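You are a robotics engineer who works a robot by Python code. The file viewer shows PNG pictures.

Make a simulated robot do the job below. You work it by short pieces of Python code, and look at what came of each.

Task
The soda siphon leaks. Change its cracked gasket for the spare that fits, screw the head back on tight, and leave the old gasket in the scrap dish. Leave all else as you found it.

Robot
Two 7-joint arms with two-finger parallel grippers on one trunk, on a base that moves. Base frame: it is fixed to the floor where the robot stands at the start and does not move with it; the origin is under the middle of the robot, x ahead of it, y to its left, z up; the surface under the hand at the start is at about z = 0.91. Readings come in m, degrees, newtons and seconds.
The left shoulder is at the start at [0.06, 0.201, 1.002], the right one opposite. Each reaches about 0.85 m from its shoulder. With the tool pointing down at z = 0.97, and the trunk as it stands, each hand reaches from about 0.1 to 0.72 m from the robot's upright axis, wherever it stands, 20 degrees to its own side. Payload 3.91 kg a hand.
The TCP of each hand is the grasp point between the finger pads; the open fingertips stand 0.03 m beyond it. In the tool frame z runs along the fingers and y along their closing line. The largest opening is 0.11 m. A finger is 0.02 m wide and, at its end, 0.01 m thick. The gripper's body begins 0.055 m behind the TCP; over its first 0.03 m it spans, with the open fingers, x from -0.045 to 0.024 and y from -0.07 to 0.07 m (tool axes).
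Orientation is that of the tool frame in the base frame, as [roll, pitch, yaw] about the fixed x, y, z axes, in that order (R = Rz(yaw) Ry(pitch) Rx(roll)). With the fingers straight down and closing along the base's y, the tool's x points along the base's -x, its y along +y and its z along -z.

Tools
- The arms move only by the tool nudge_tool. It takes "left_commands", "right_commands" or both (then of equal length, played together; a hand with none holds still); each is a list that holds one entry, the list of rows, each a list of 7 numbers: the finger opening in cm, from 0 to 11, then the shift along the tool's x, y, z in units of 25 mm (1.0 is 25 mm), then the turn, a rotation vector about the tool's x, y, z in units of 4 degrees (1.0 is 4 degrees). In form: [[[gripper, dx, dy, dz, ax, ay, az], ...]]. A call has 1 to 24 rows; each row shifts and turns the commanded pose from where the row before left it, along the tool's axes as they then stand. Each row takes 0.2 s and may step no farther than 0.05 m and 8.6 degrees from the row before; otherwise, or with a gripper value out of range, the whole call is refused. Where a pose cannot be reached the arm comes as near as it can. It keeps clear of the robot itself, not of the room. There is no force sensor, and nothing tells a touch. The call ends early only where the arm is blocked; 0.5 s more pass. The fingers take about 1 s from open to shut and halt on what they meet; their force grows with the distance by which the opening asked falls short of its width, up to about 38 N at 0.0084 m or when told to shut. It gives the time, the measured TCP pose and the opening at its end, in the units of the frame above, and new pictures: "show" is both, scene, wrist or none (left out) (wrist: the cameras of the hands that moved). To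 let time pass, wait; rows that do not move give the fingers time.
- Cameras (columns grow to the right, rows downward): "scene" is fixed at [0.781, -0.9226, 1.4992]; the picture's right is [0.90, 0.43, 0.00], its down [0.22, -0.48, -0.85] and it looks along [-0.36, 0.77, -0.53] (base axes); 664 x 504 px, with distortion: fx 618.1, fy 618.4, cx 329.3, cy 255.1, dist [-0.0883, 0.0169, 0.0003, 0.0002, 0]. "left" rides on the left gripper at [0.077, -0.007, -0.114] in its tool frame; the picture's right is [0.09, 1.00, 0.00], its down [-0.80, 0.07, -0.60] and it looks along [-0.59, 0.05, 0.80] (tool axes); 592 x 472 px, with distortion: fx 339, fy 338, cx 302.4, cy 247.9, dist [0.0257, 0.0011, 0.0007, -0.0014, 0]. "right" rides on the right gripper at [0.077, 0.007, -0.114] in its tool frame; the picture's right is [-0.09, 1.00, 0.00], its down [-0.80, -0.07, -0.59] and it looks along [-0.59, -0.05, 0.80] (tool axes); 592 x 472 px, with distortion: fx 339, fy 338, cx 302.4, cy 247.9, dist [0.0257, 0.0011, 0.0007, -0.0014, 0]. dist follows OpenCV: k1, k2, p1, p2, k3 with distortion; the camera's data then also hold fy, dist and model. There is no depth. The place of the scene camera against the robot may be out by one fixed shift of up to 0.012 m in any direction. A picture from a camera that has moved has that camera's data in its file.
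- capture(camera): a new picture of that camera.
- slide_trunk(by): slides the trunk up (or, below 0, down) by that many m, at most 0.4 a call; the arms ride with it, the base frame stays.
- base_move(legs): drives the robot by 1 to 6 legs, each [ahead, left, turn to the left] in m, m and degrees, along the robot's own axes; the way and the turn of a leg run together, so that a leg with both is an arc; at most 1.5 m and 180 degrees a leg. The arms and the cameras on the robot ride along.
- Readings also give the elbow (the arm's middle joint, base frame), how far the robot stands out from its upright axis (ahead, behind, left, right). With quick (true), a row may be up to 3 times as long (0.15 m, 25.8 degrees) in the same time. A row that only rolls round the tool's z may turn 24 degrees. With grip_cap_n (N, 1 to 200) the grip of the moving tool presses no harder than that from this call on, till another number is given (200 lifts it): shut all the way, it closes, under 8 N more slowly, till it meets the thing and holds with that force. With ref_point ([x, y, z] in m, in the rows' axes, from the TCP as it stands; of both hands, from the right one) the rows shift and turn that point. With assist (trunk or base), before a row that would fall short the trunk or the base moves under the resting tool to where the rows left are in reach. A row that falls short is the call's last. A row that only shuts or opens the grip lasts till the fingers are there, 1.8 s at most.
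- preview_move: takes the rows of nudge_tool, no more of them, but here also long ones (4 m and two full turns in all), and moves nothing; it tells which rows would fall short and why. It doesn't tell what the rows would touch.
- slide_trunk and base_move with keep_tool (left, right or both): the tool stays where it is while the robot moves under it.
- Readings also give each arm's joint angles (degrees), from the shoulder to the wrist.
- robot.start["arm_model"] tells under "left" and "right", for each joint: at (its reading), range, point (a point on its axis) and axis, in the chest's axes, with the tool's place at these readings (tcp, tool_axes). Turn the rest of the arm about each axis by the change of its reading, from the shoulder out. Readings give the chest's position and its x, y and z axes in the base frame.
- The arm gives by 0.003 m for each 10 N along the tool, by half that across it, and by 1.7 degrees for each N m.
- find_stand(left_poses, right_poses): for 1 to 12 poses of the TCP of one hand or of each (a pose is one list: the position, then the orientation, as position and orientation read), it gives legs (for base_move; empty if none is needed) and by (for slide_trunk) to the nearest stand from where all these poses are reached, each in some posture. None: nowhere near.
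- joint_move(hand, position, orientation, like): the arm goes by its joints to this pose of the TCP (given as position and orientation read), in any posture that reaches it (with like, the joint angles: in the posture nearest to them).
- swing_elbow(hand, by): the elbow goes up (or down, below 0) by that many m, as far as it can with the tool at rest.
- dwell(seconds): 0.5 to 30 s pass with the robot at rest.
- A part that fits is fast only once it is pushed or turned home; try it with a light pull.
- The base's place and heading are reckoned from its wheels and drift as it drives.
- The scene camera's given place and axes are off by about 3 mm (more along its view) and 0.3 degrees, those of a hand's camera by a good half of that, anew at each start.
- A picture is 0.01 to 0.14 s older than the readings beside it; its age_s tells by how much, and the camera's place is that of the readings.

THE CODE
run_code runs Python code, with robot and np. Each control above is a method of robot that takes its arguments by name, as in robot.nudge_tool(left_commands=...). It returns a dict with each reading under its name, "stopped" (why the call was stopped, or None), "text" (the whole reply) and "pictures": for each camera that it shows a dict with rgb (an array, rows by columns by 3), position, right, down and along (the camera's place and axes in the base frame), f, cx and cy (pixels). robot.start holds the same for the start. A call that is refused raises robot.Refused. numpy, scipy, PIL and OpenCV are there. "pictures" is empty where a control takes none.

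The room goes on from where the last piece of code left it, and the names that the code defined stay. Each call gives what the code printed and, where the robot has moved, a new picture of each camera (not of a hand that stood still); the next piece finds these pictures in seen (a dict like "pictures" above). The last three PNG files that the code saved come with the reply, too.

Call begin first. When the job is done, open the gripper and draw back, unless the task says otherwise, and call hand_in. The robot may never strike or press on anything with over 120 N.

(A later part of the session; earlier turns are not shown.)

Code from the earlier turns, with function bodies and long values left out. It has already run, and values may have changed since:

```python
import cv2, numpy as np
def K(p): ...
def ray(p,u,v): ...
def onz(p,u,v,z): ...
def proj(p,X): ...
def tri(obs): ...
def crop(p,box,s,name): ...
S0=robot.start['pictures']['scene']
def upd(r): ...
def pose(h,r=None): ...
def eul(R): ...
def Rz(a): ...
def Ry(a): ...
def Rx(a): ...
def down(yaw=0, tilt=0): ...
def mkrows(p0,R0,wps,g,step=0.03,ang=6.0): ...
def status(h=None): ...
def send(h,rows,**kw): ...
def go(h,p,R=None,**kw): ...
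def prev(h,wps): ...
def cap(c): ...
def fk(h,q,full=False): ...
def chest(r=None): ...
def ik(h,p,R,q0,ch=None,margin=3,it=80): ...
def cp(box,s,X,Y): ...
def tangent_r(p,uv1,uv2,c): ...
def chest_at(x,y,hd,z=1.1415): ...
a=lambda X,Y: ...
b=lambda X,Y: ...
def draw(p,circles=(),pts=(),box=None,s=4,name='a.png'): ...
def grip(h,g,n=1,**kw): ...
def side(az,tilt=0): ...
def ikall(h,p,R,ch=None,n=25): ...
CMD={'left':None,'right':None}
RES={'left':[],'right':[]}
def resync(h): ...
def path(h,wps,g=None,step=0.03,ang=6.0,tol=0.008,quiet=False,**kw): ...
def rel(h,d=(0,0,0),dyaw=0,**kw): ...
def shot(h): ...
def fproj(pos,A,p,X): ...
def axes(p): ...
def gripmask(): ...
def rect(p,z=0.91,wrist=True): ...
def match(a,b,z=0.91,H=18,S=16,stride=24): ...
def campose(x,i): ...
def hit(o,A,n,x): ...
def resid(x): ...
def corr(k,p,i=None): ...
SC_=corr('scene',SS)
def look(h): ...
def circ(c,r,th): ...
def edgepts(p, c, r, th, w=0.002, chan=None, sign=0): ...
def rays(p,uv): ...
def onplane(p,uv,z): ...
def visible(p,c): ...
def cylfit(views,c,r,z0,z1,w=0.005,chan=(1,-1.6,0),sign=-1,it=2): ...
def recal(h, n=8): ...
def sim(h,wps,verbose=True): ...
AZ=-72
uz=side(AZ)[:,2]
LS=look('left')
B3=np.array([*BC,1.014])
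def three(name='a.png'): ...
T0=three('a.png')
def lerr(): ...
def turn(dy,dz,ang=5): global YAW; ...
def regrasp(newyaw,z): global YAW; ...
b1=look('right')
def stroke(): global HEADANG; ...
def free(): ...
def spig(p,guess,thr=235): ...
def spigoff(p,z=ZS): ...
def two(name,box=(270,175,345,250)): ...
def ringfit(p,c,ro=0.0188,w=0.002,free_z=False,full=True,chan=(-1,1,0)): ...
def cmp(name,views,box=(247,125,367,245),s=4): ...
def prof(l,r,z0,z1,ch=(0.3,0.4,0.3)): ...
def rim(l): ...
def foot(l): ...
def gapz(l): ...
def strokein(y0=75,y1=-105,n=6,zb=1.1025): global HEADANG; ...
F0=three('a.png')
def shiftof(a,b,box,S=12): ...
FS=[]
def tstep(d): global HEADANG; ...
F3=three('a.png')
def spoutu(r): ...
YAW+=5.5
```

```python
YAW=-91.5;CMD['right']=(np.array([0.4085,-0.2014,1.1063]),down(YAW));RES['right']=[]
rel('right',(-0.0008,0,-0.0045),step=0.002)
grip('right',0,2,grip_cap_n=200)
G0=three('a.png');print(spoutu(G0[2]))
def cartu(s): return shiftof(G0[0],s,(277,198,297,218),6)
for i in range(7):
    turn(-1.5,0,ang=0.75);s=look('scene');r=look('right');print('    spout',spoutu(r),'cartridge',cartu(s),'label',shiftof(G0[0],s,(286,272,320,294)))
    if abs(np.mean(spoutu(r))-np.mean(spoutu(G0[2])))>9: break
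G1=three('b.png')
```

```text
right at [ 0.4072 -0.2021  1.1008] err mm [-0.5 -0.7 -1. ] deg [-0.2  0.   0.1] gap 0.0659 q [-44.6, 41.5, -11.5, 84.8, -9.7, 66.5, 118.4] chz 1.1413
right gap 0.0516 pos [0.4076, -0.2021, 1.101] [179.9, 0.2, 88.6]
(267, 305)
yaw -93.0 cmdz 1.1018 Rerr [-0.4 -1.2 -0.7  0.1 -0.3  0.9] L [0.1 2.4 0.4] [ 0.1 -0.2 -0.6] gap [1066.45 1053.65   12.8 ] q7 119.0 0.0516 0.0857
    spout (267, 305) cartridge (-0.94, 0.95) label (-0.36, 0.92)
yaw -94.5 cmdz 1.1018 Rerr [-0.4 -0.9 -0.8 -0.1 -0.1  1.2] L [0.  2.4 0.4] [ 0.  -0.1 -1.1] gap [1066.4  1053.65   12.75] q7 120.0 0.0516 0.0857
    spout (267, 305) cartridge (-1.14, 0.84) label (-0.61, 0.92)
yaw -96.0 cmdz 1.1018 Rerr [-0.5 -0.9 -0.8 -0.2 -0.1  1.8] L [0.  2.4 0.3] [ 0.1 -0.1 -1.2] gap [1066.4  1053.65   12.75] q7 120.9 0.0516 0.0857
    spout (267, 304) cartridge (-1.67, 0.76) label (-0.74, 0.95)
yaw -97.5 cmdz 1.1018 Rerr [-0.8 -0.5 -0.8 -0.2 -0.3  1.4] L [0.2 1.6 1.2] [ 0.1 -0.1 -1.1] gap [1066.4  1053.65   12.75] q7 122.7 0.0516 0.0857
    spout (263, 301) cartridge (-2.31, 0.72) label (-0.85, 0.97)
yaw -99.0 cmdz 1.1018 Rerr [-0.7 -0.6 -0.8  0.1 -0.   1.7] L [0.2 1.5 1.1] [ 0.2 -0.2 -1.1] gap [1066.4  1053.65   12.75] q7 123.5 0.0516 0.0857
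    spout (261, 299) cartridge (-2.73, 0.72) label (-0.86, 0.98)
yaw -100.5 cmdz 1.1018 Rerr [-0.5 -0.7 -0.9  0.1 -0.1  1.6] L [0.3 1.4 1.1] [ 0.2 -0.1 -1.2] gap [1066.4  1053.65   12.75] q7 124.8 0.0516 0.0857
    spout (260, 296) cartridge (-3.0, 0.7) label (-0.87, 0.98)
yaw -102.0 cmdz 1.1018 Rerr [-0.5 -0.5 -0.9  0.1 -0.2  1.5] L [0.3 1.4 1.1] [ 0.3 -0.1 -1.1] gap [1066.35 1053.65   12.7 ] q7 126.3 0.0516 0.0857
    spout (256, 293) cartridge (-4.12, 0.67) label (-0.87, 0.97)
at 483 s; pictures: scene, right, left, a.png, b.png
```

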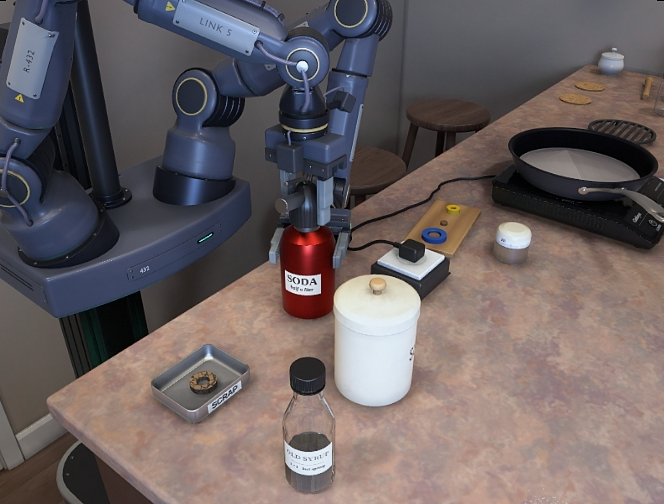

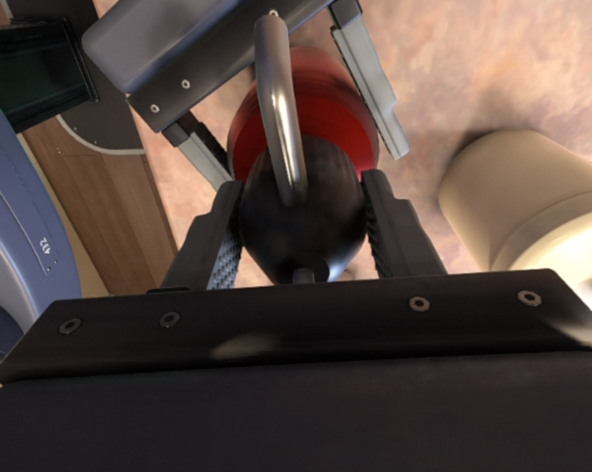

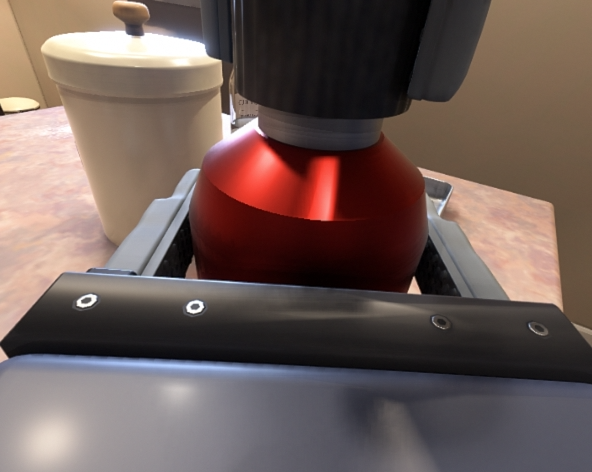

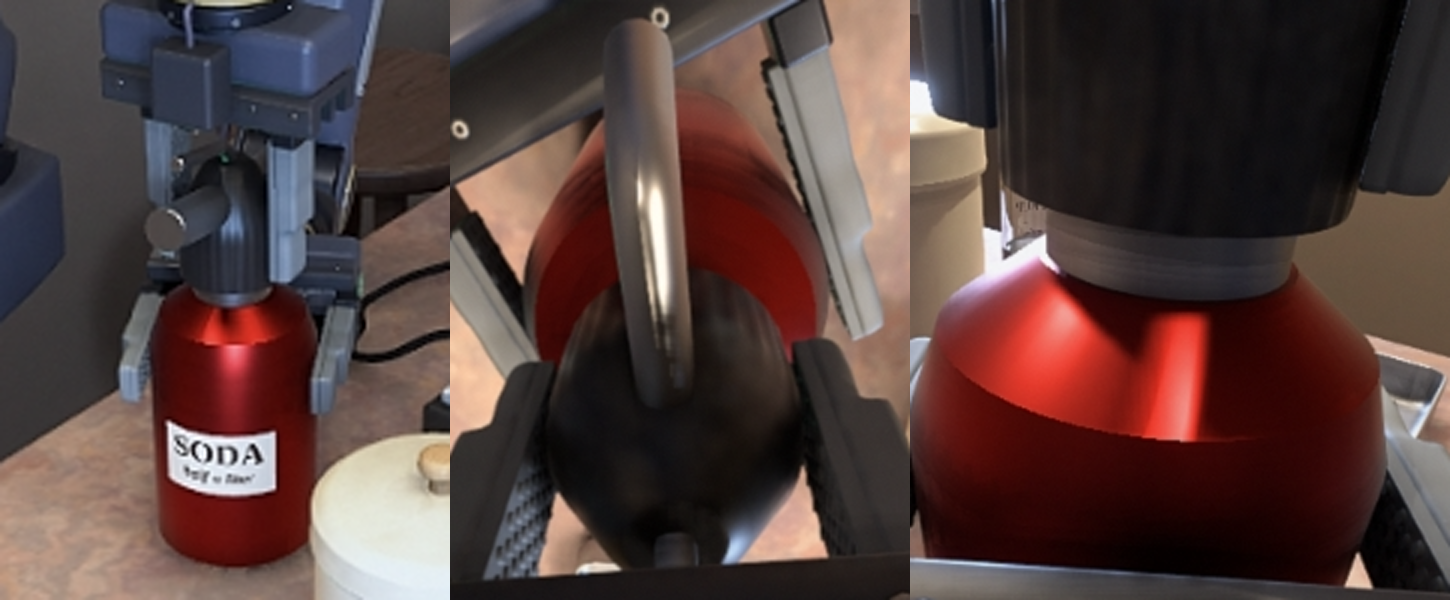

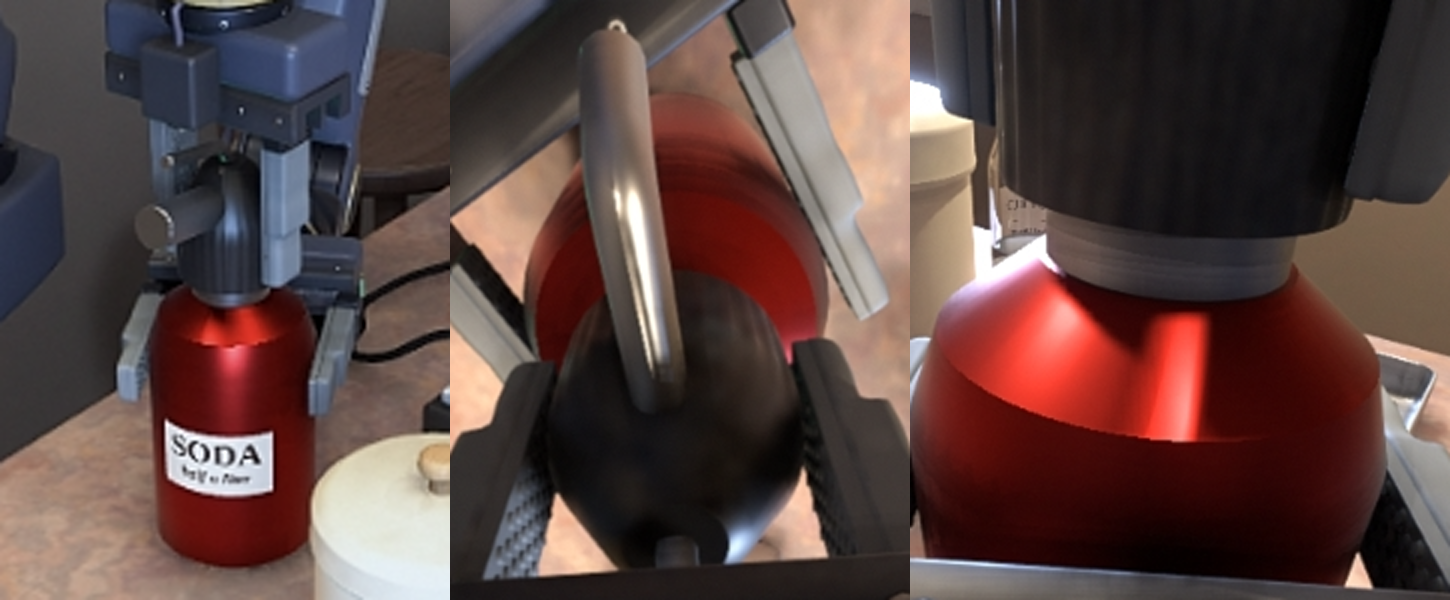

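```python
def cartc(s):
    # azimuth of the cartridge holder's end face, from the scene picture
    return shiftof(G1[0],s,(274,198,290,214),6)
for i in range(6):
    turn(-2.5,0,ang=1.25);s=look('scene');r=look('right');print('    cartridge',cartc(s),'label',shiftof(G1[0],s,(286,272,320,294)))
G2=three('b.png')
cmp('a.png',[G0[0],G1[0],G2[0]],(265,170,335,245),7)
```

```text
yaw -104.5 cmdz 1.1018 Rerr [-0.8 -1.  -1.   0.  -0.2  0.9] L [0.2 1.5 1.1] [ 0.3 -0.2 -1. ] gap [1066.35 1053.65   12.7 ] q7 128.8 0.0514 0.0857
    cartridge (-0.52, 0.77) label (-0.0, 1.0)
yaw -107.0 cmdz 1.1018 Rerr [-0.3 -0.5 -1.7  0.1  0.1  1.1] L [0.3 1.6 1.1] [ 0.2 -0.1 -0.9] gap [1066.35 1053.7    12.65] q7 130.9 0.0513 0.0857
    cartridge (-0.6, 0.77) label (0.08, 0.99)
yaw -109.5 cmdz 1.1018 Rerr [-1.4 -1.  -0.3 -0.  -0.   0.8] L [0.3 1.6 1.1] [ 0.2 -0.  -0.8] gap [1066.35 1053.65   12.7 ] q7 133.4 0.0512 0.0857
    cartridge (-0.61, 0.78) label (0.14, 0.98)
yaw -112.0 cmdz 1.1018 Rerr [-1.3 -0.8 -0.3 -0.  -0.1  1.8] L [0.2 1.5 1.1] [ 0.2 -0.1 -1. ] gap [1066.35 1053.65   12.7 ] q7 134.7 0.0505 0.0857
    cartridge (-0.89, 0.85) label (0.11, 0.99)
yaw -114.5 cmdz 1.1018 Rerr [-1.3 -1.  -0.3 -0.  -0.   2.1] L [0.2 1.4 1.1] [ 0.2 -0.  -1.1] gap [1066.35 1053.7    12.65] q7 136.6 0.0505 0.0857
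    cartridge (-2.95, 0.77) label (-0.1, 0.99)
yaw -117.0 cmdz 1.1018 Rerr [-1.1 -1.2 -0.2  0.2  0.1  1.6] L [0.4 1.4 1.1] [ 0.2  0.  -1.2] gap [1066.35 1053.75   12.6 ] q7 138.9 0.0505 0.0858
    cartridge (-4.99, 0.75) label (-0.08, 0.99)
at 487 s; pictures: scene, right, left, b.png, a.png
```

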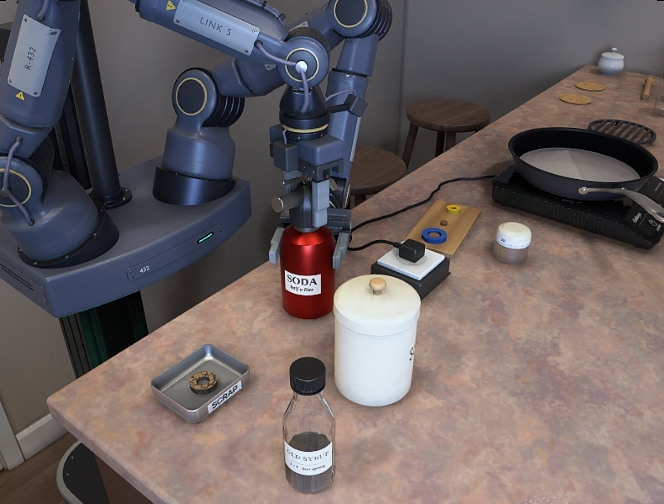

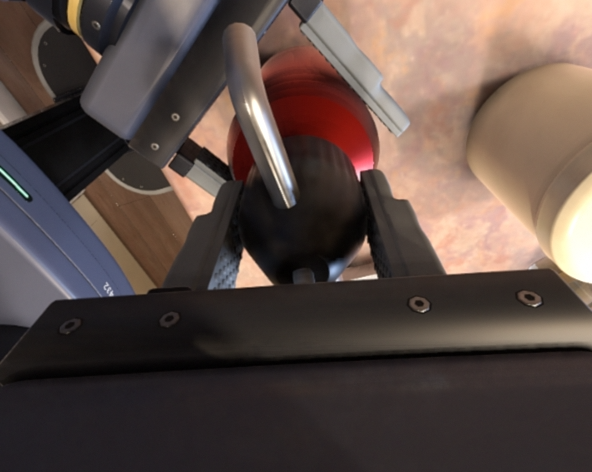

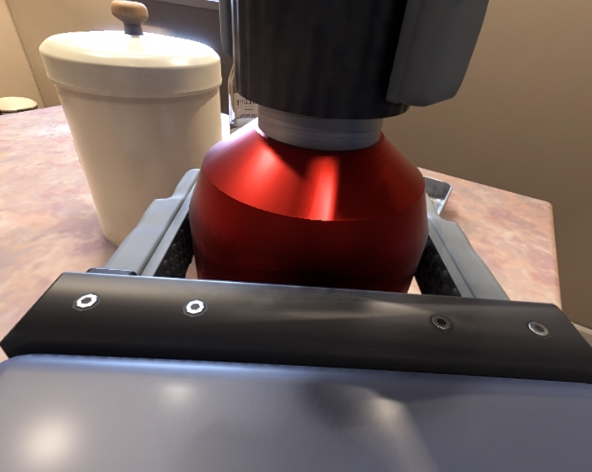

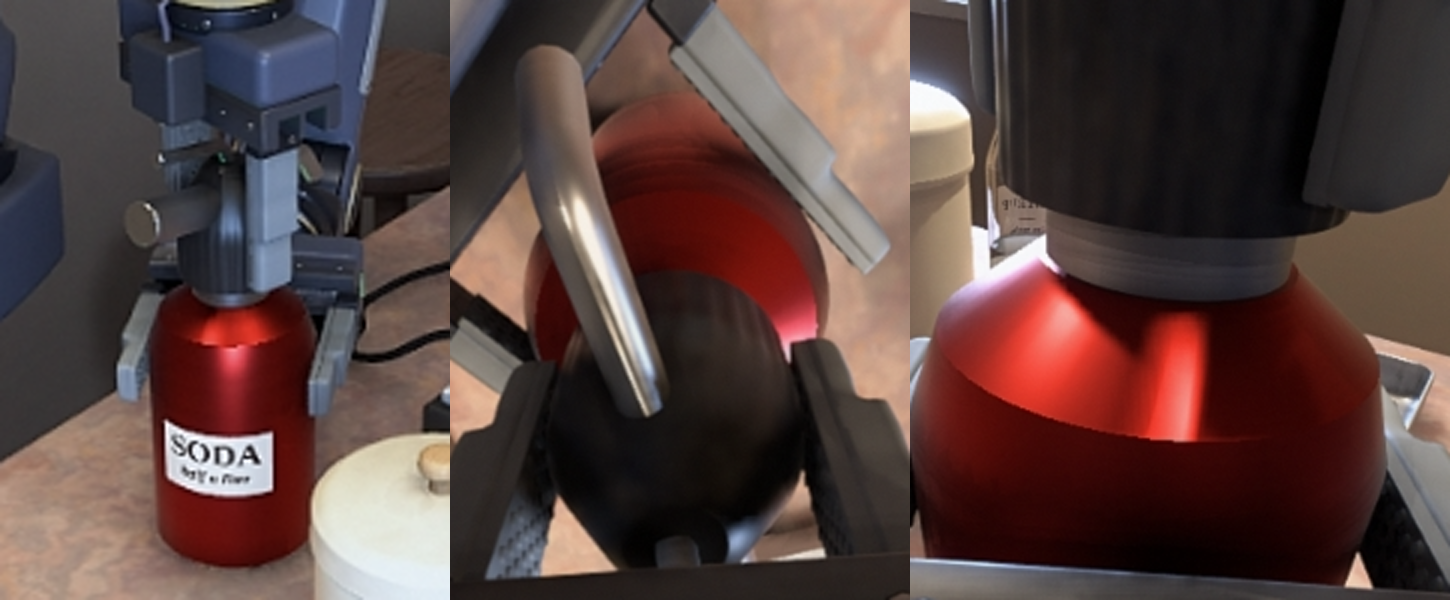

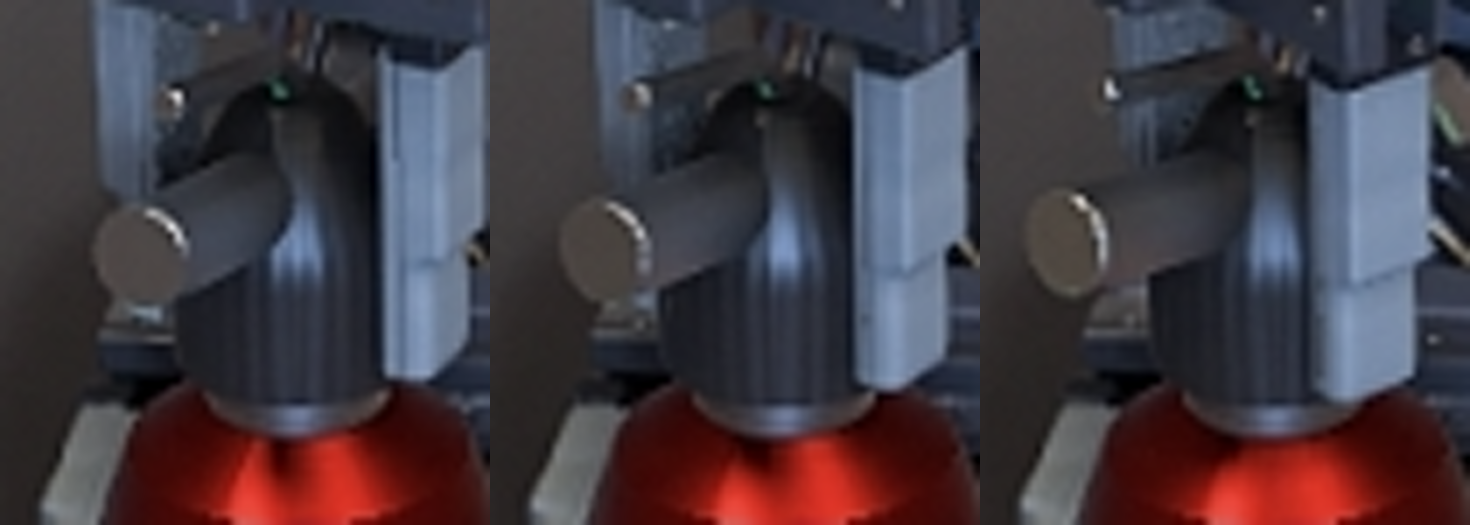

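```python
def spoutang(r):
    # spout tip column in the wrist picture: tells slip in the fingers
    return shiftof(G2[2],r,(225,24,275,100),20)
for i in range(8):
    turn(-2.5,0,ang=1.25);s=look('scene');r=look('right');sp=spoutang(r);print('    spout',sp,'cartridge',shiftof(G2[0],s,(270,196,286,212),14),'label',shiftof(G1[0],s,(286,272,320,294)))
    if RES['right'][-1][5]>2.8 or sp[0]<-12 or abs(shiftof(G1[0],s,(286,272,320,294))[0])>1.5: print('stop');break
G3=three('b.png')
cmp('a.png',[G1[0],G2[0],G3[0]],(255,170,325,245),7)
```

```text
yaw -119.5 cmdz 1.1018 Rerr [-1.1 -1.5 -0.3  0.1 -0.   1.6] L [0.3 1.7 1. ] [ 0.1  0.  -1.3] gap [1066.7 1055.8   10.9] q7 141.2 0.0505 0.0856
    spout (-0.08, 0.98) cartridge (-1.3, 0.82) label (-0.63, 0.92)
yaw -122.0 cmdz 1.1018 Rerr [ 0.6 -0.7  0.3 -0.  -0.   1.1] L [0.9 0.7 0.4] [ 0.1 -0.  -1. ] gap [1066.65 1055.7    10.95] q7 143.9 0.0505 0.0851
    spout (-0.08, 0.96) cartridge (-3.9, 0.84) label (-1.77, 0.92)
stop
at 489 s; pictures: scene, right, left, b.png, a.png
```

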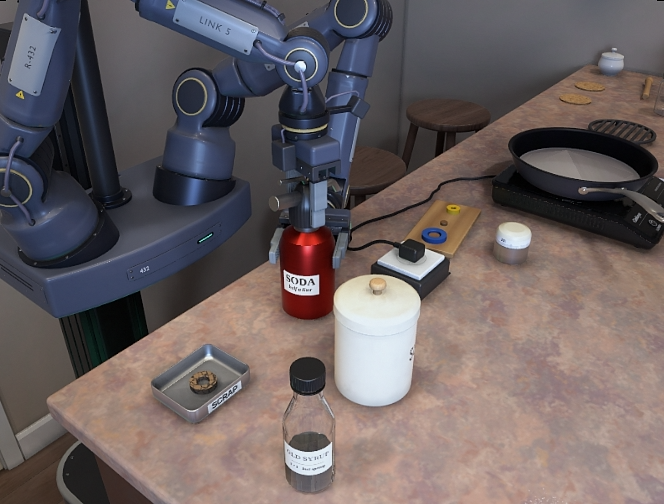

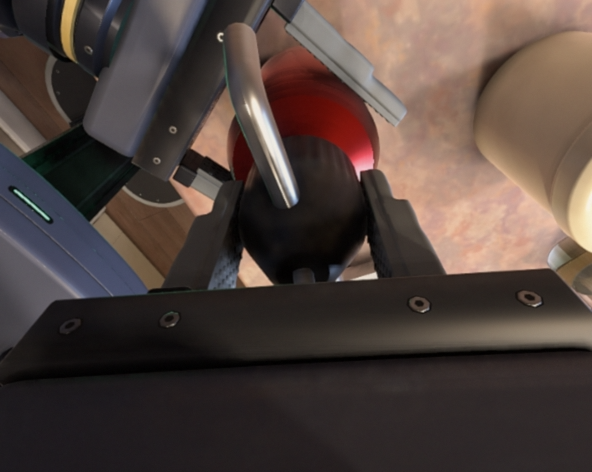

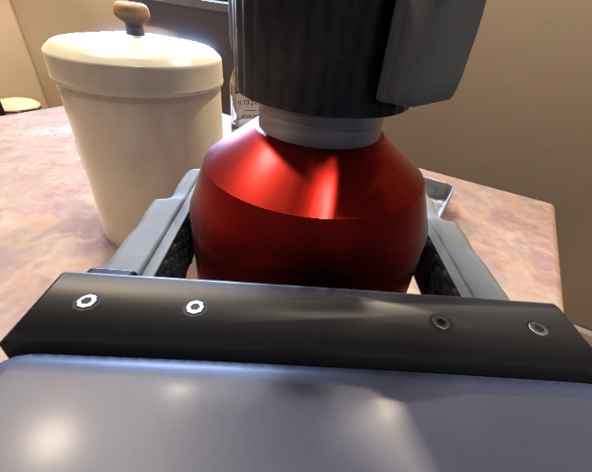

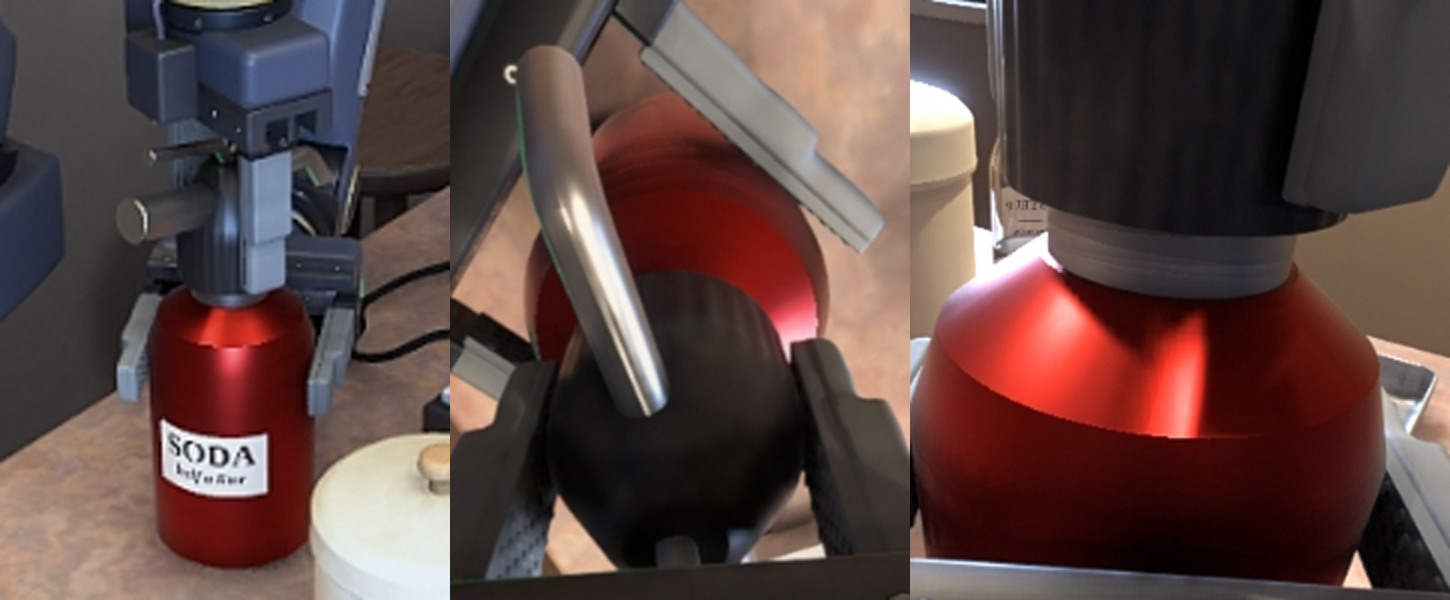

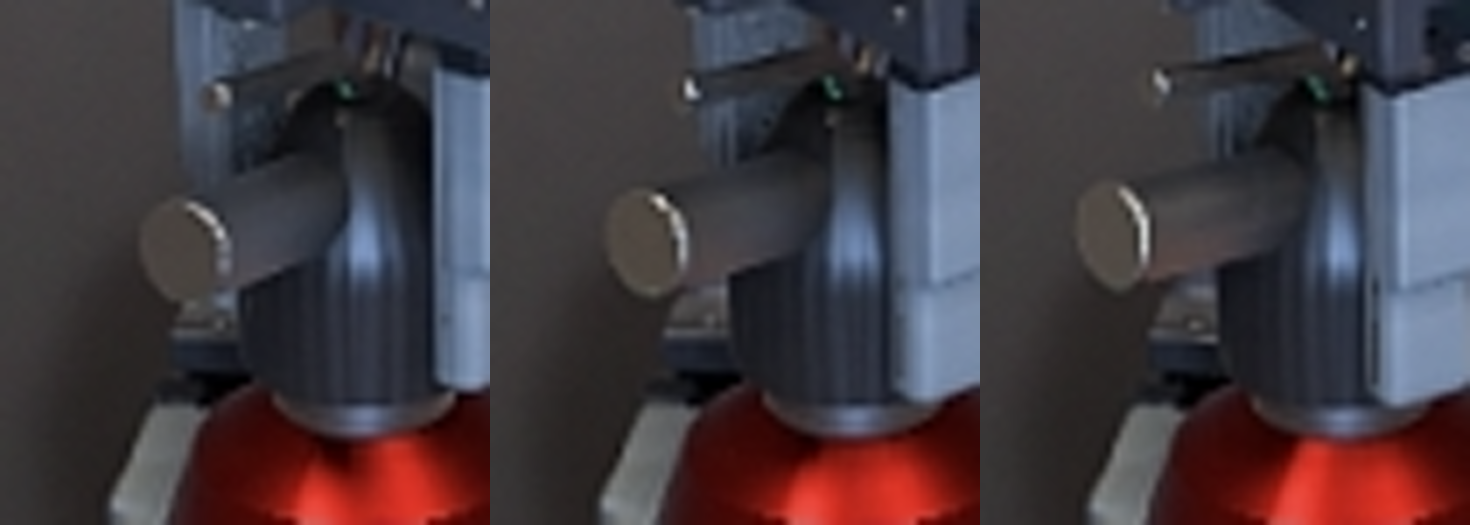

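```python
turn(1.5,0,ang=1.5)
grip('right',7.5,2)
go('right',CMD['right'][0]+[0,0,0.11],None,step=0.025,g=9)
H1=look('left');print(gapz(H1))
grip('left',9.3);grip('left',11)
path('left',[(B3-0.10*uz,side(AZ)),(B3-0.12*uz+[0,0,0.03],side(AZ))],step=0.02)
H2=look('left');cmp('a.png',[LS,H2],(220,0,460,200),3)
```

```text
yaw -120.5 cmdz 1.1018 Rerr [ 0.5 -0.4  0.3 -0.  -0.2  0.3] L [0.9 1.1 0.5] [ 0.2 -0.1 -0.4] gap [1066.6  1055.65   10.95] q7 143.4 0.0505 0.0851
right gap 0.0746 pos [0.4057, -0.2017, 1.1011] [179.9, 0.0, 59.8]
right at [ 0.4091 -0.2027  1.2097] err mm [ 1.4 -1.3 -2.1] deg [-0.1 -0.1  0.3] gap 0.0899 q [-51.6, 37.6, -19.3, 71.4, -4.9, 84.2, 143.2] chz 1.1413
[1066.6  1053.95   12.65]
left gap 0.0932 pos [0.4077, -0.2028, 1.0136] [159.0, -89.9, -50.7]
left gap 0.1099 pos [0.4074, -0.2038, 1.0139] [142.3, -89.7, -34.2]
left at [ 0.3717 -0.0865  1.0432] err mm [ 2.   2.7 -0.8] deg [ 0.2  0.3 -0.1] gap 0.1099 q [24.7, 40.2, -10.6, 132.7, 88.3, 79.6, -2.9] chz 1.1412
at 496 s; pictures: scene, right, left, a.png
```

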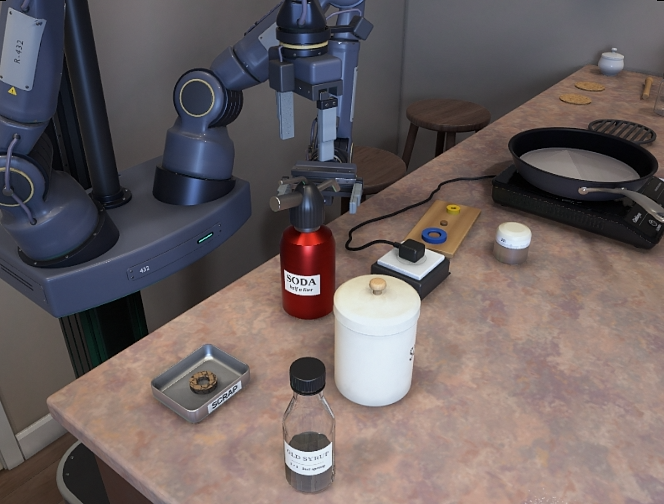

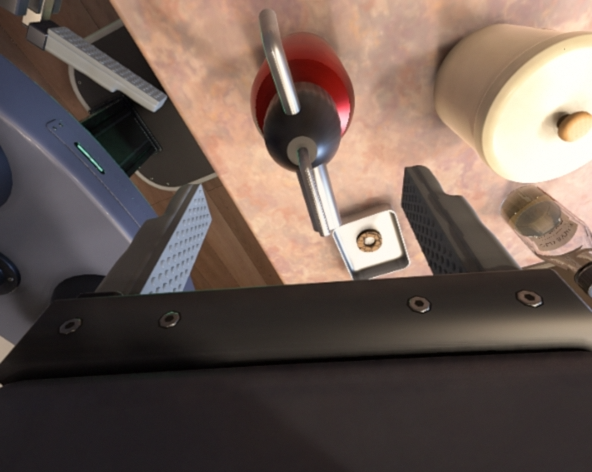

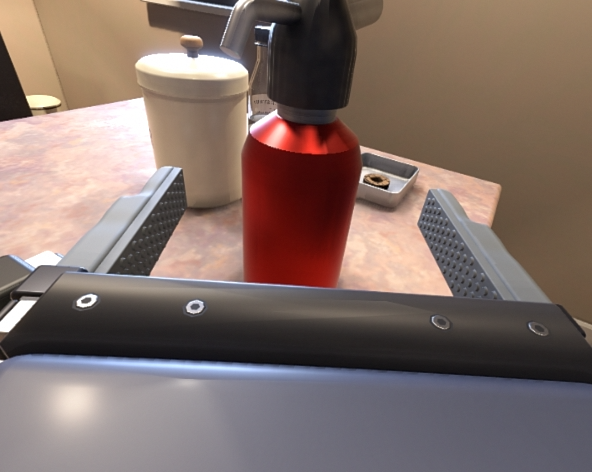

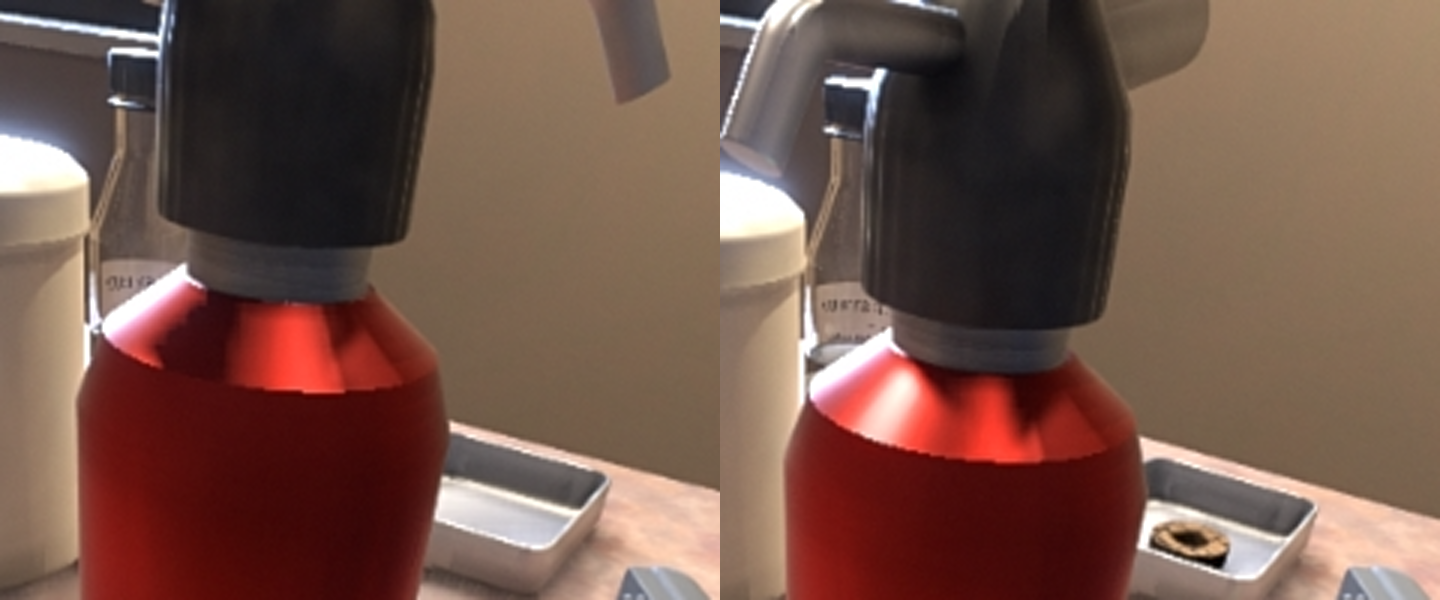

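```python
SWF=look('scene')
WP=[([0.36,-0.03,1.10],side(AZ,25)),([0.36,0.04,1.17],side(AZ,60)),([0.33,0.03,1.25],down(40)),([0.30,0.0,1.28],down(-13))]
sim('left',WP);path('left',WP,ang=7)
path('right',[([0.39,-0.26,1.26],down(-107)),([0.30,-0.50,1.28],down(-130))],step=0.03)
r=upd(robot.base_move(legs=[[-0.033,-0.051,0],[0,0,62]]));status();resync('left');resync('right')
```

```text
[ 0.36 -0.03  1.1 ] [ 15.   7. -19. 134.  65.  59.  35.] 0.0 elbow [0.1395 0.1521 1.4526]
[0.36 0.04 1.17] [ 11. -11.  -6. 117.  10.  62.  97.] 0.0 elbow [0.0366 0.1526 1.4571]
[0.33 0.03 1.25] [ -3.  -9.   9. 103. -18.  90.  66.] 0.0 elbow [0.0487 0.1648 1.4536]
[0.3  0.   1.28] [-12. -10.  11. 101. -17.  97.  21.] 0.0 elbow [0.0441 0.1748 1.449 ]
left at [0.2999 0.0007 1.2798] err mm [-0.1  0.7 -0.2] deg [-0.1 -0.1  0.2] gap 0.1099 q [-11.3, -10.4, 11.1, 100.9, -16.6, 96.8, 21.2] chz 1.1401
right at [ 0.3005 -0.5026  1.2791] err mm [ 0.5 -2.6 -0.9] deg [0.1 0.3 0.2] gap 0.0899 q [-34.9, 6.7, -30.2, 81.9, -16.6, 94.2, 120.7] chz 1.1403
left pos [-0.0471  0.1735  1.28  ] ori [179.8, 0.2, -131.0] gap 0.1099 q [-11.3, -10.5, 11.1, 101.0, -16.8, 96.7, 21.3] elb [-0.3231, 0.0285, 1.4492]
right pos [ 0.3951 -0.0635  1.2795] ori [-179.9, 0.0, 112.2] gap 0.0899 q [-34.9, 6.5, -30.2, 82.0, -16.7, 94.0, 120.8] elb [0.206, -0.3108, 1.4633]
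t 509.3 base [-0.0775, -0.1896, 49.0] chest [-0.0753, -0.1855, 1.1404]
at 509 s; pictures: scene, right, left
```

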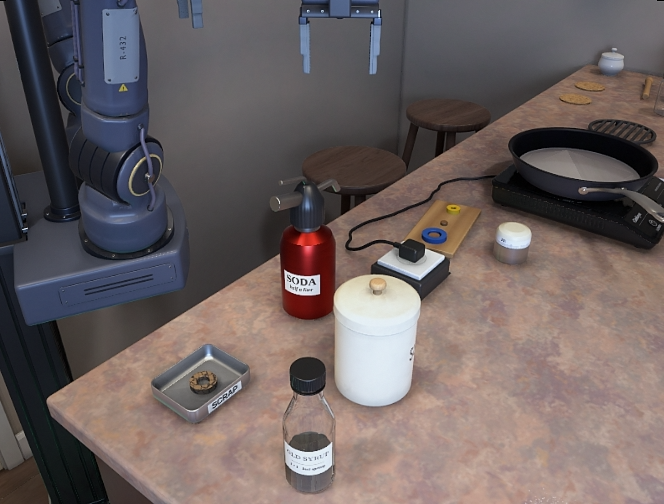

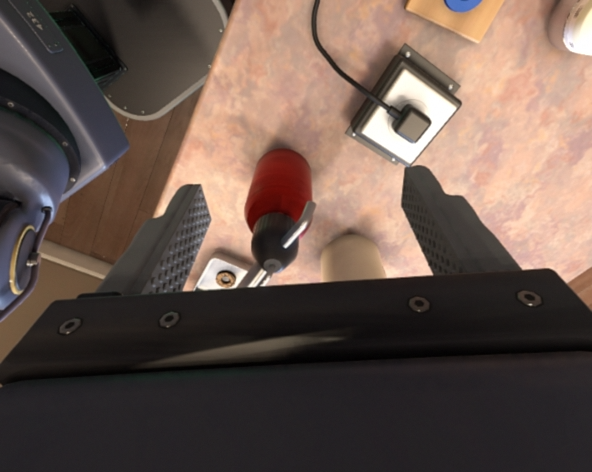

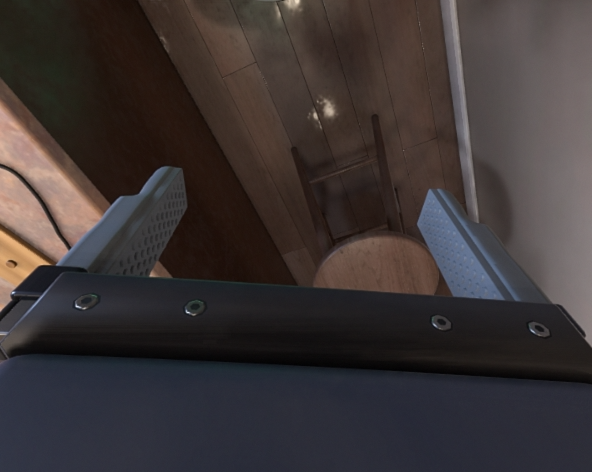

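```python
K0=look('right')
sim('right',[([0.39,-0.20,1.23],down(-20)),([0.406,-0.205,1.21],down(-105)),([0.406,-0.205,1.10],down(-105))])
go('right',[0.39,-0.20,1.23],down(-15),ang=8);K1=look('right')
go('right',[0.406,-0.205,1.21],down(-105),ang=8);K2=look('right')
cn=cylfit([K0,K1,K2],[0.406,-0.207],0.042,0.94,1.0,w=0.008,it=3);print('now',cn)
# drift between the scene frame and the present frame, from the counter's pattern
a=rect(SC_,0.912,False);PP=[]
for v in (K0,K1,K2):
    m=match(a,rect(v,0.912),S=22);PP.append(m);print(len(m),np.median(m[:,2:]-m[:,:2],0))
PP=np.vstack(PP);T,_=cv2.estimateAffinePartial2D(PP[:,:2],PP[:,2:],method=cv2.LMEDS);print(T)
S0c=dict(SC_);S0c['rgb']=S0['rgb']
def bodyfrom(p,c):
    # bearing from the outline, range from the known radius
    im=p['rgb'];return cylfit([p],c,0.0425,0.93,1.0)
draw(S0c,[([0.697,-0.432,z],r) for z,r in ((0.912,0.0425),(1.045,0.0375),(1.13,0.009))],[],(390,300,520,504),5,'a.png')
draw(SWF,[([0.4075,-0.2027,z],r) for z,r in ((0.912,0.0425),(1.045,0.0375),(1.13,0.009))],[],(260,170,355,325),7,'b.png')
```

```text
[ 0.39 -0.2   1.23] [-34. -16. -34. 102. -29.  91.  69.] 0.0 elbow [ 0.1841 -0.4343  1.4296]
[ 0.406 -0.205  1.21 ] [-19. -12. -29. 103. -25.  85. 146.] 0.0001 elbow [ 0.1729 -0.4101  1.4442]
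[ 0.406 -0.205  1.1  ] [-15.  -4. -37. 117. -24.  61. 143.] 0.0002 elbow [ 0.1896 -0.3721  1.4551]
right at [ 0.3891 -0.1985  1.2293] err mm [-0.9  1.5 -0.7] deg [ 0.1  0.1 -0.1] gap 0.0899 q [-32.5, -15.5, -33.0, 102.1, -28.3, 90.9, 64.0] chz 1.1411
right at [ 0.4058 -0.2042  1.2088] err mm [-0.2  0.8 -1.2] deg [-0.1  0.2 -0.3] gap 0.0899 q [-18.0, -11.6, -27.5, 103.0, -25.2, 84.8, 146.8] chz 1.1409
now (array([ 0.4094, -0.2116]), np.float64(0.04256967929342449), np.float64(0.2856024758476211), 41)
30 [ 0.0032 -0.0122]
18 [-0.002  -0.0129]
15 [-0.0009 -0.0052]
Traceback (most recent call last):
  File "code91", line 11, in <module>
    PP=np.vstack(PP);T,_=cv2.estimateAffinePartial2D(PP[:,:2],PP[:,2:],method=cv2.LMEDS);print(T)
                         ~~~~~~~~~~~~~~~~~~~~~~~~~~~^^^^^^^^^^^^^^^^^^^^^^^^^^^^^^^^^^^^
cv2.error: OpenCV(4.12.0) /io/opencv/modules/calib3d/src/ptsetreg.cpp:1108: error: (-215:Assertion failed) count >= 0 && to.checkVector(2) == count in function 'estimateAffinePartial2D'
at 515 s; pictures: scene, right
```

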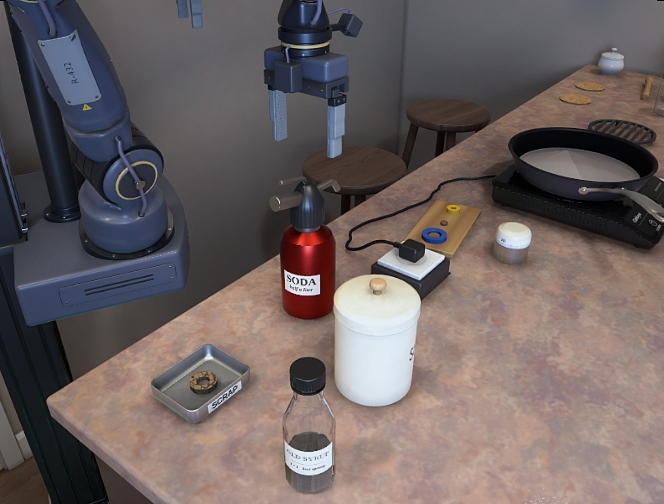

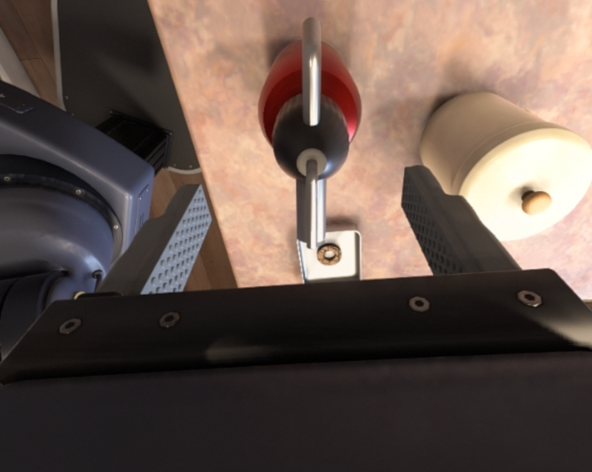

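```python
T,_=cv2.estimateAffinePartial2D(np.ascontiguousarray(PP[:,:2]*1000,np.float32),np.ascontiguousarray(PP[:,2:]*1000,np.float32),method=cv2.LMEDS);print(T)
tonow=lambda p:(T@np.r_[np.array(p[:2])*1000,1])/1000
print('W',tonow([0.4075,-0.2027]),'home',tonow([0.697,-0.432]),'canister',tonow([0.566,-0.325]))
S0c=dict(SC_);S0c['rgb']=S0['rgb']
draw(S0c,[([0.697,-0.432,z],r) for z,r in ((0.912,0.0425),(1.045,0.0375),(1.13,0.009))],[],(390,300,520,504),5,'a.png')
draw(SWF,[([0.4075,-0.2027,z],r) for z,r in ((0.912,0.0425),(1.045,0.0375),(1.13,0.009))],[],(260,170,355,325),7,'b.png')
def oncyl(p,u,v,c,r=0.0428):
    o,d=ray(p,u,v);a=d[:2]@d[:2];b=2*d[:2]@(o[:2]-c);cc=(o[:2]-c)@(o[:2]-c)-r*r;t=(-b-np.sqrt(b*b-4*a*cc))/(2*a);X=o+t*d
    return np.degrees(np.arctan2(*(X[:2]-c)[::-1])),X[2]
print('label left edge at start',oncyl(S0c,465.5,449.5,np.array([0.697,-0.432])),'now',oncyl(SWF,283.3,270,np.array([0.4075,-0.2027])))
print('spout',onz(K2,311,122,1.112),onz(K2,311,40,1.112),'top',onz(K2,311,162,1.129),tri([(K2,311,162),(K0,272,266)]))
```

```text
[[ 1.001   0.0182  3.5352]
 [-0.0182  1.001   0.516 ]]
W [ 0.4078 -0.2098] home [ 0.6934 -0.4446] canister [ 0.5642 -0.3351]
label left edge at start (np.float64(-46.77449979270556), np.float64(0.9956517572450685)) now (np.float64(-119.98611049607112), np.float64(0.9946384245999194))
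spout [ 0.4158 -0.1936  1.112 ] [ 0.4299 -0.154   1.112 ] top [ 0.4095 -0.2107  1.129 ] (array([ 0.4089, -0.2121,  1.1258]), [0.0002, 0.0002])
at 515 s; pictures: a.png, b.png
```

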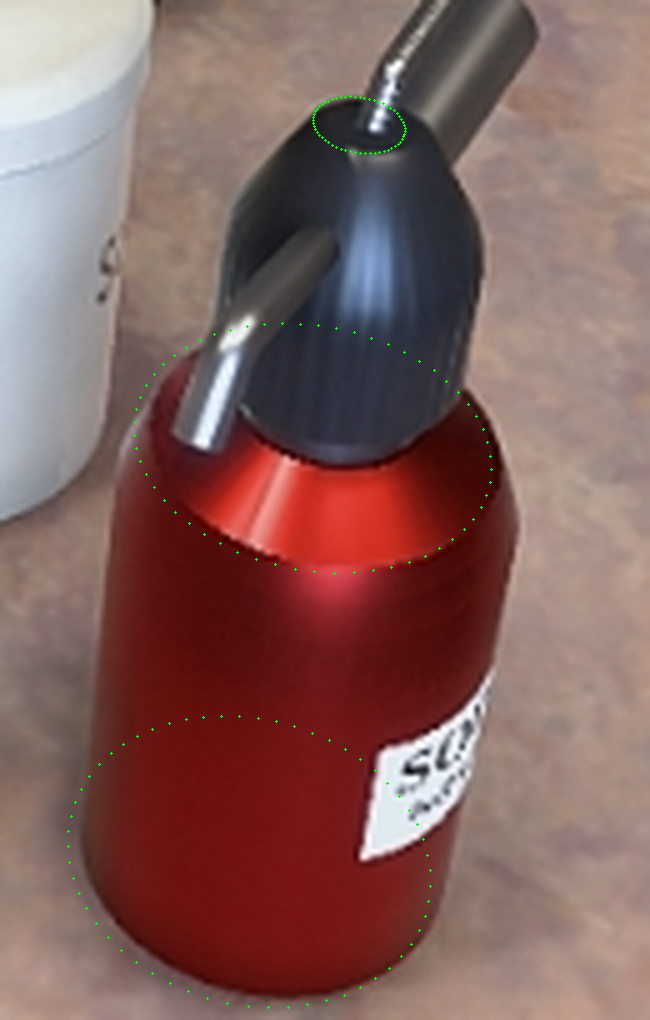

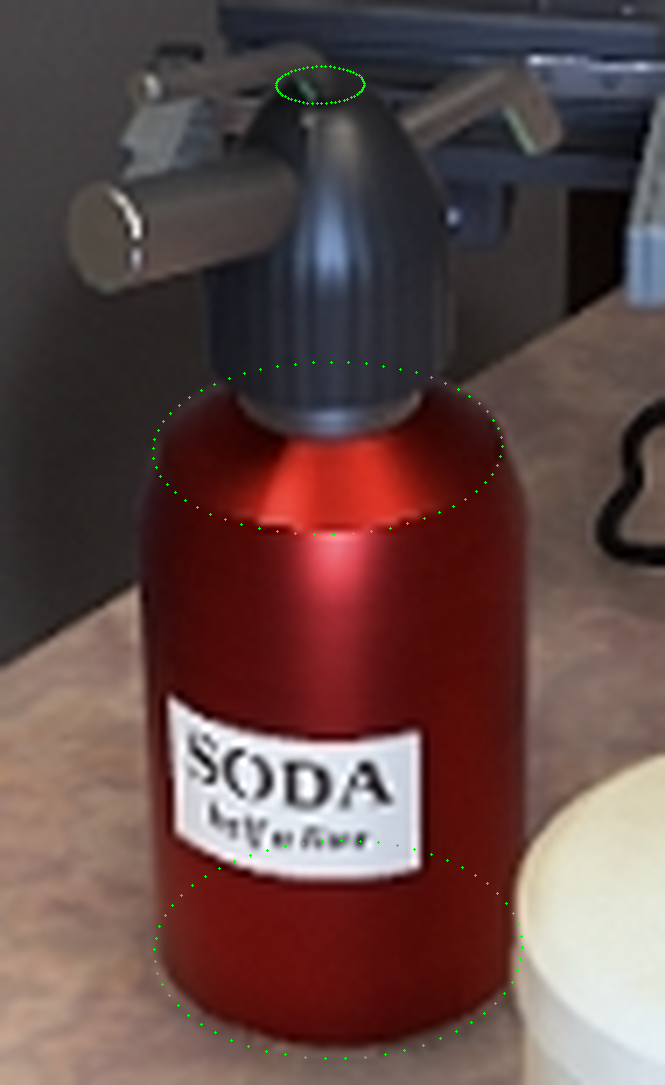

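```python
WN=np.array([0.4093,-0.2113]);HOME=np.array([0.6955,-0.444]);YP=-110
go('right',[*WN,1.20],down(YP),g=8)
go('right',[*WN,1.125],down(YP),step=0.015)
go('right',[*WN,1.103],down(YP),step=0.007,g=7)
v=look('right');cmp('a.png',[b1,T0[2],v],(200,0,410,300),2)
```

```text
right at [ 0.4089 -0.2106  1.199 ] err mm [-0.4  0.7 -1. ] deg [-0.  -0.  -0.3] gap 0.0797 q [-16.5, -11.6, -28.3, 104.2, -25.3, 82.5, 150.3] chz 1.1409
right at [ 0.4103 -0.2077  1.1253] err mm [1.  3.6 0.3] deg [-0.1  0.  -0.3] gap 0.0797 q [-13.2, -6.9, -33.0, 113.7, -24.7, 67.1, 148.1] chz 1.1409
right at [ 0.4087 -0.2097  1.1032] err mm [-0.6  1.6  0.2] deg [-0.1  0.1 -0.3] gap 0.0696 q [-12.1, -4.9, -34.5, 116.2, -24.2, 62.1, 147.1] chz 1.1409
at 518 s; pictures: scene, right, a.png
```

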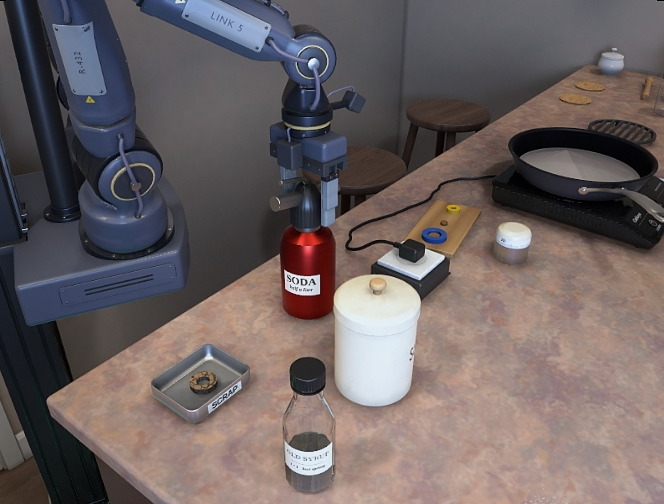

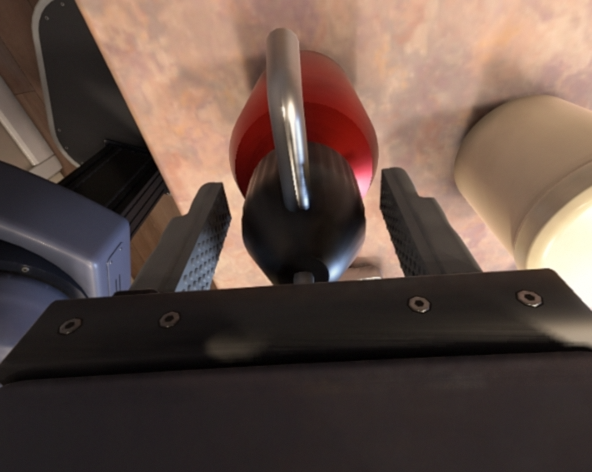

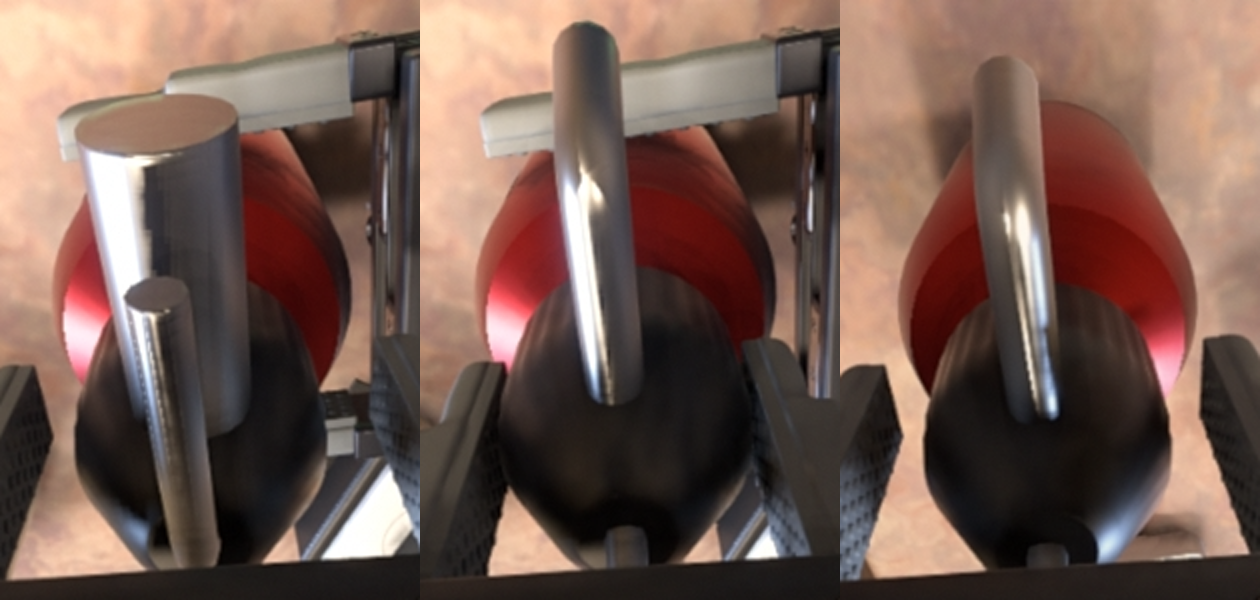

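```python
rel('right',-0.0033*down(YP)[:,0]+[0,0,-0.001],step=0.002)
grip('right',0,2)
PK=CMD['right'][0].copy();print(PK,pose('right')[0])
v0=look('right')
rel('right',(0,0,0.03),step=0.006)
WH=[([0.42,-0.21,1.14],down(-75)),([0.48,-0.198,1.16],down(-40)),([0.57,-0.195,1.168],down(-40)),([0.65,-0.22,1.158],down(-40)),([0.695,-0.295,1.142],down(-40)),([0.695,-0.38,1.135],down(-40)),([*HOME,1.125],down(-40))]
sim('right',WH+[([*HOME,1.10],down(-40)),([*HOME,1.15],down(-40)),([0.675,-0.435,1.195],down(-40))]);prev('right',WH)
v1=look('right');cmp('a.png',[T0[2],v0,v1],(200,0,410,300),2)
```

```text
right at [ 0.4077 -0.2122  1.1004] err mm [-0.5  2.2 -1.6] deg [-0.1  0.1 -0.3] gap 0.0696 q [-11.8, -5.3, -34.6, 116.8, -24.5, 61.8, 146.9] chz 1.1409
right gap 0.0516 pos [0.4077, -0.2123, 1.1005] [-179.9, 0.1, 69.7]
[ 0.4082 -0.2144  1.102 ] [ 0.4077 -0.2123  1.1005]
right at [ 0.4085 -0.2153  1.1326] err mm [ 0.3 -0.9  0.6] deg [-0.1  0.4 -0.3] gap 0.0516 q [-12.5, -8.4, -32.1, 113.3, -25.1, 68.9, 147.7] chz 1.1409
[ 0.42 -0.21  1.14] [-16.  -6. -36. 110. -24.  70. 111.] 0.0001 elbow [ 0.1842 -0.383   1.4534]
[ 0.48  -0.198  1.16 ] [-13.   4. -40.  96. -16.  72.  66.] 0.0001 elbow [ 0.2128 -0.3284  1.4598]
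[ 0.57  -0.195  1.168] [ -1.  20. -41.  74.  -3.  78.  52.] 0.0002 elbow [ 0.2716 -0.2573  1.4396]
[ 0.65  -0.22   1.158] [ 15.  33. -39.  53.   7.  85.  43.] 0.0002 elbow [ 0.3394 -0.2337  1.3895]
[ 0.695 -0.295  1.142] [ 31.  41. -37.  37.  12.  91.  34.] 0.0002 elbow [ 0.3847 -0.2611  1.3428]
[ 0.695 -0.38   1.135] [ 42.  41. -36.  33.  15.  92.  25.] 0.0001 elbow [ 0.3935 -0.3001  1.3291]
[ 0.696 -0.444  1.125] [ 52.  45. -34.  25.  18.  95.  20.] 0.0001 elbow [ 0.404  -0.3358  1.3032]
[ 0.696 -0.444  1.1  ] [ 51.  45. -34.  30.  17.  90.  19.] 0.0 elbow [ 0.4044 -0.3318  1.304 ]
[ 0.696 -0.444  1.15 ] [ 54.  46. -34.  18.  18. 101.  21.] 0.0002 elbow [ 0.4061 -0.3426  1.2966]
[ 0.675 -0.435  1.195] [ 51.  40. -35.  22.  17. 103.  21.] 0.0 elbow [ 0.3886 -0.3338  1.3288]
every row is in reach
at 521 s; pictures: scene, right, a.png
```

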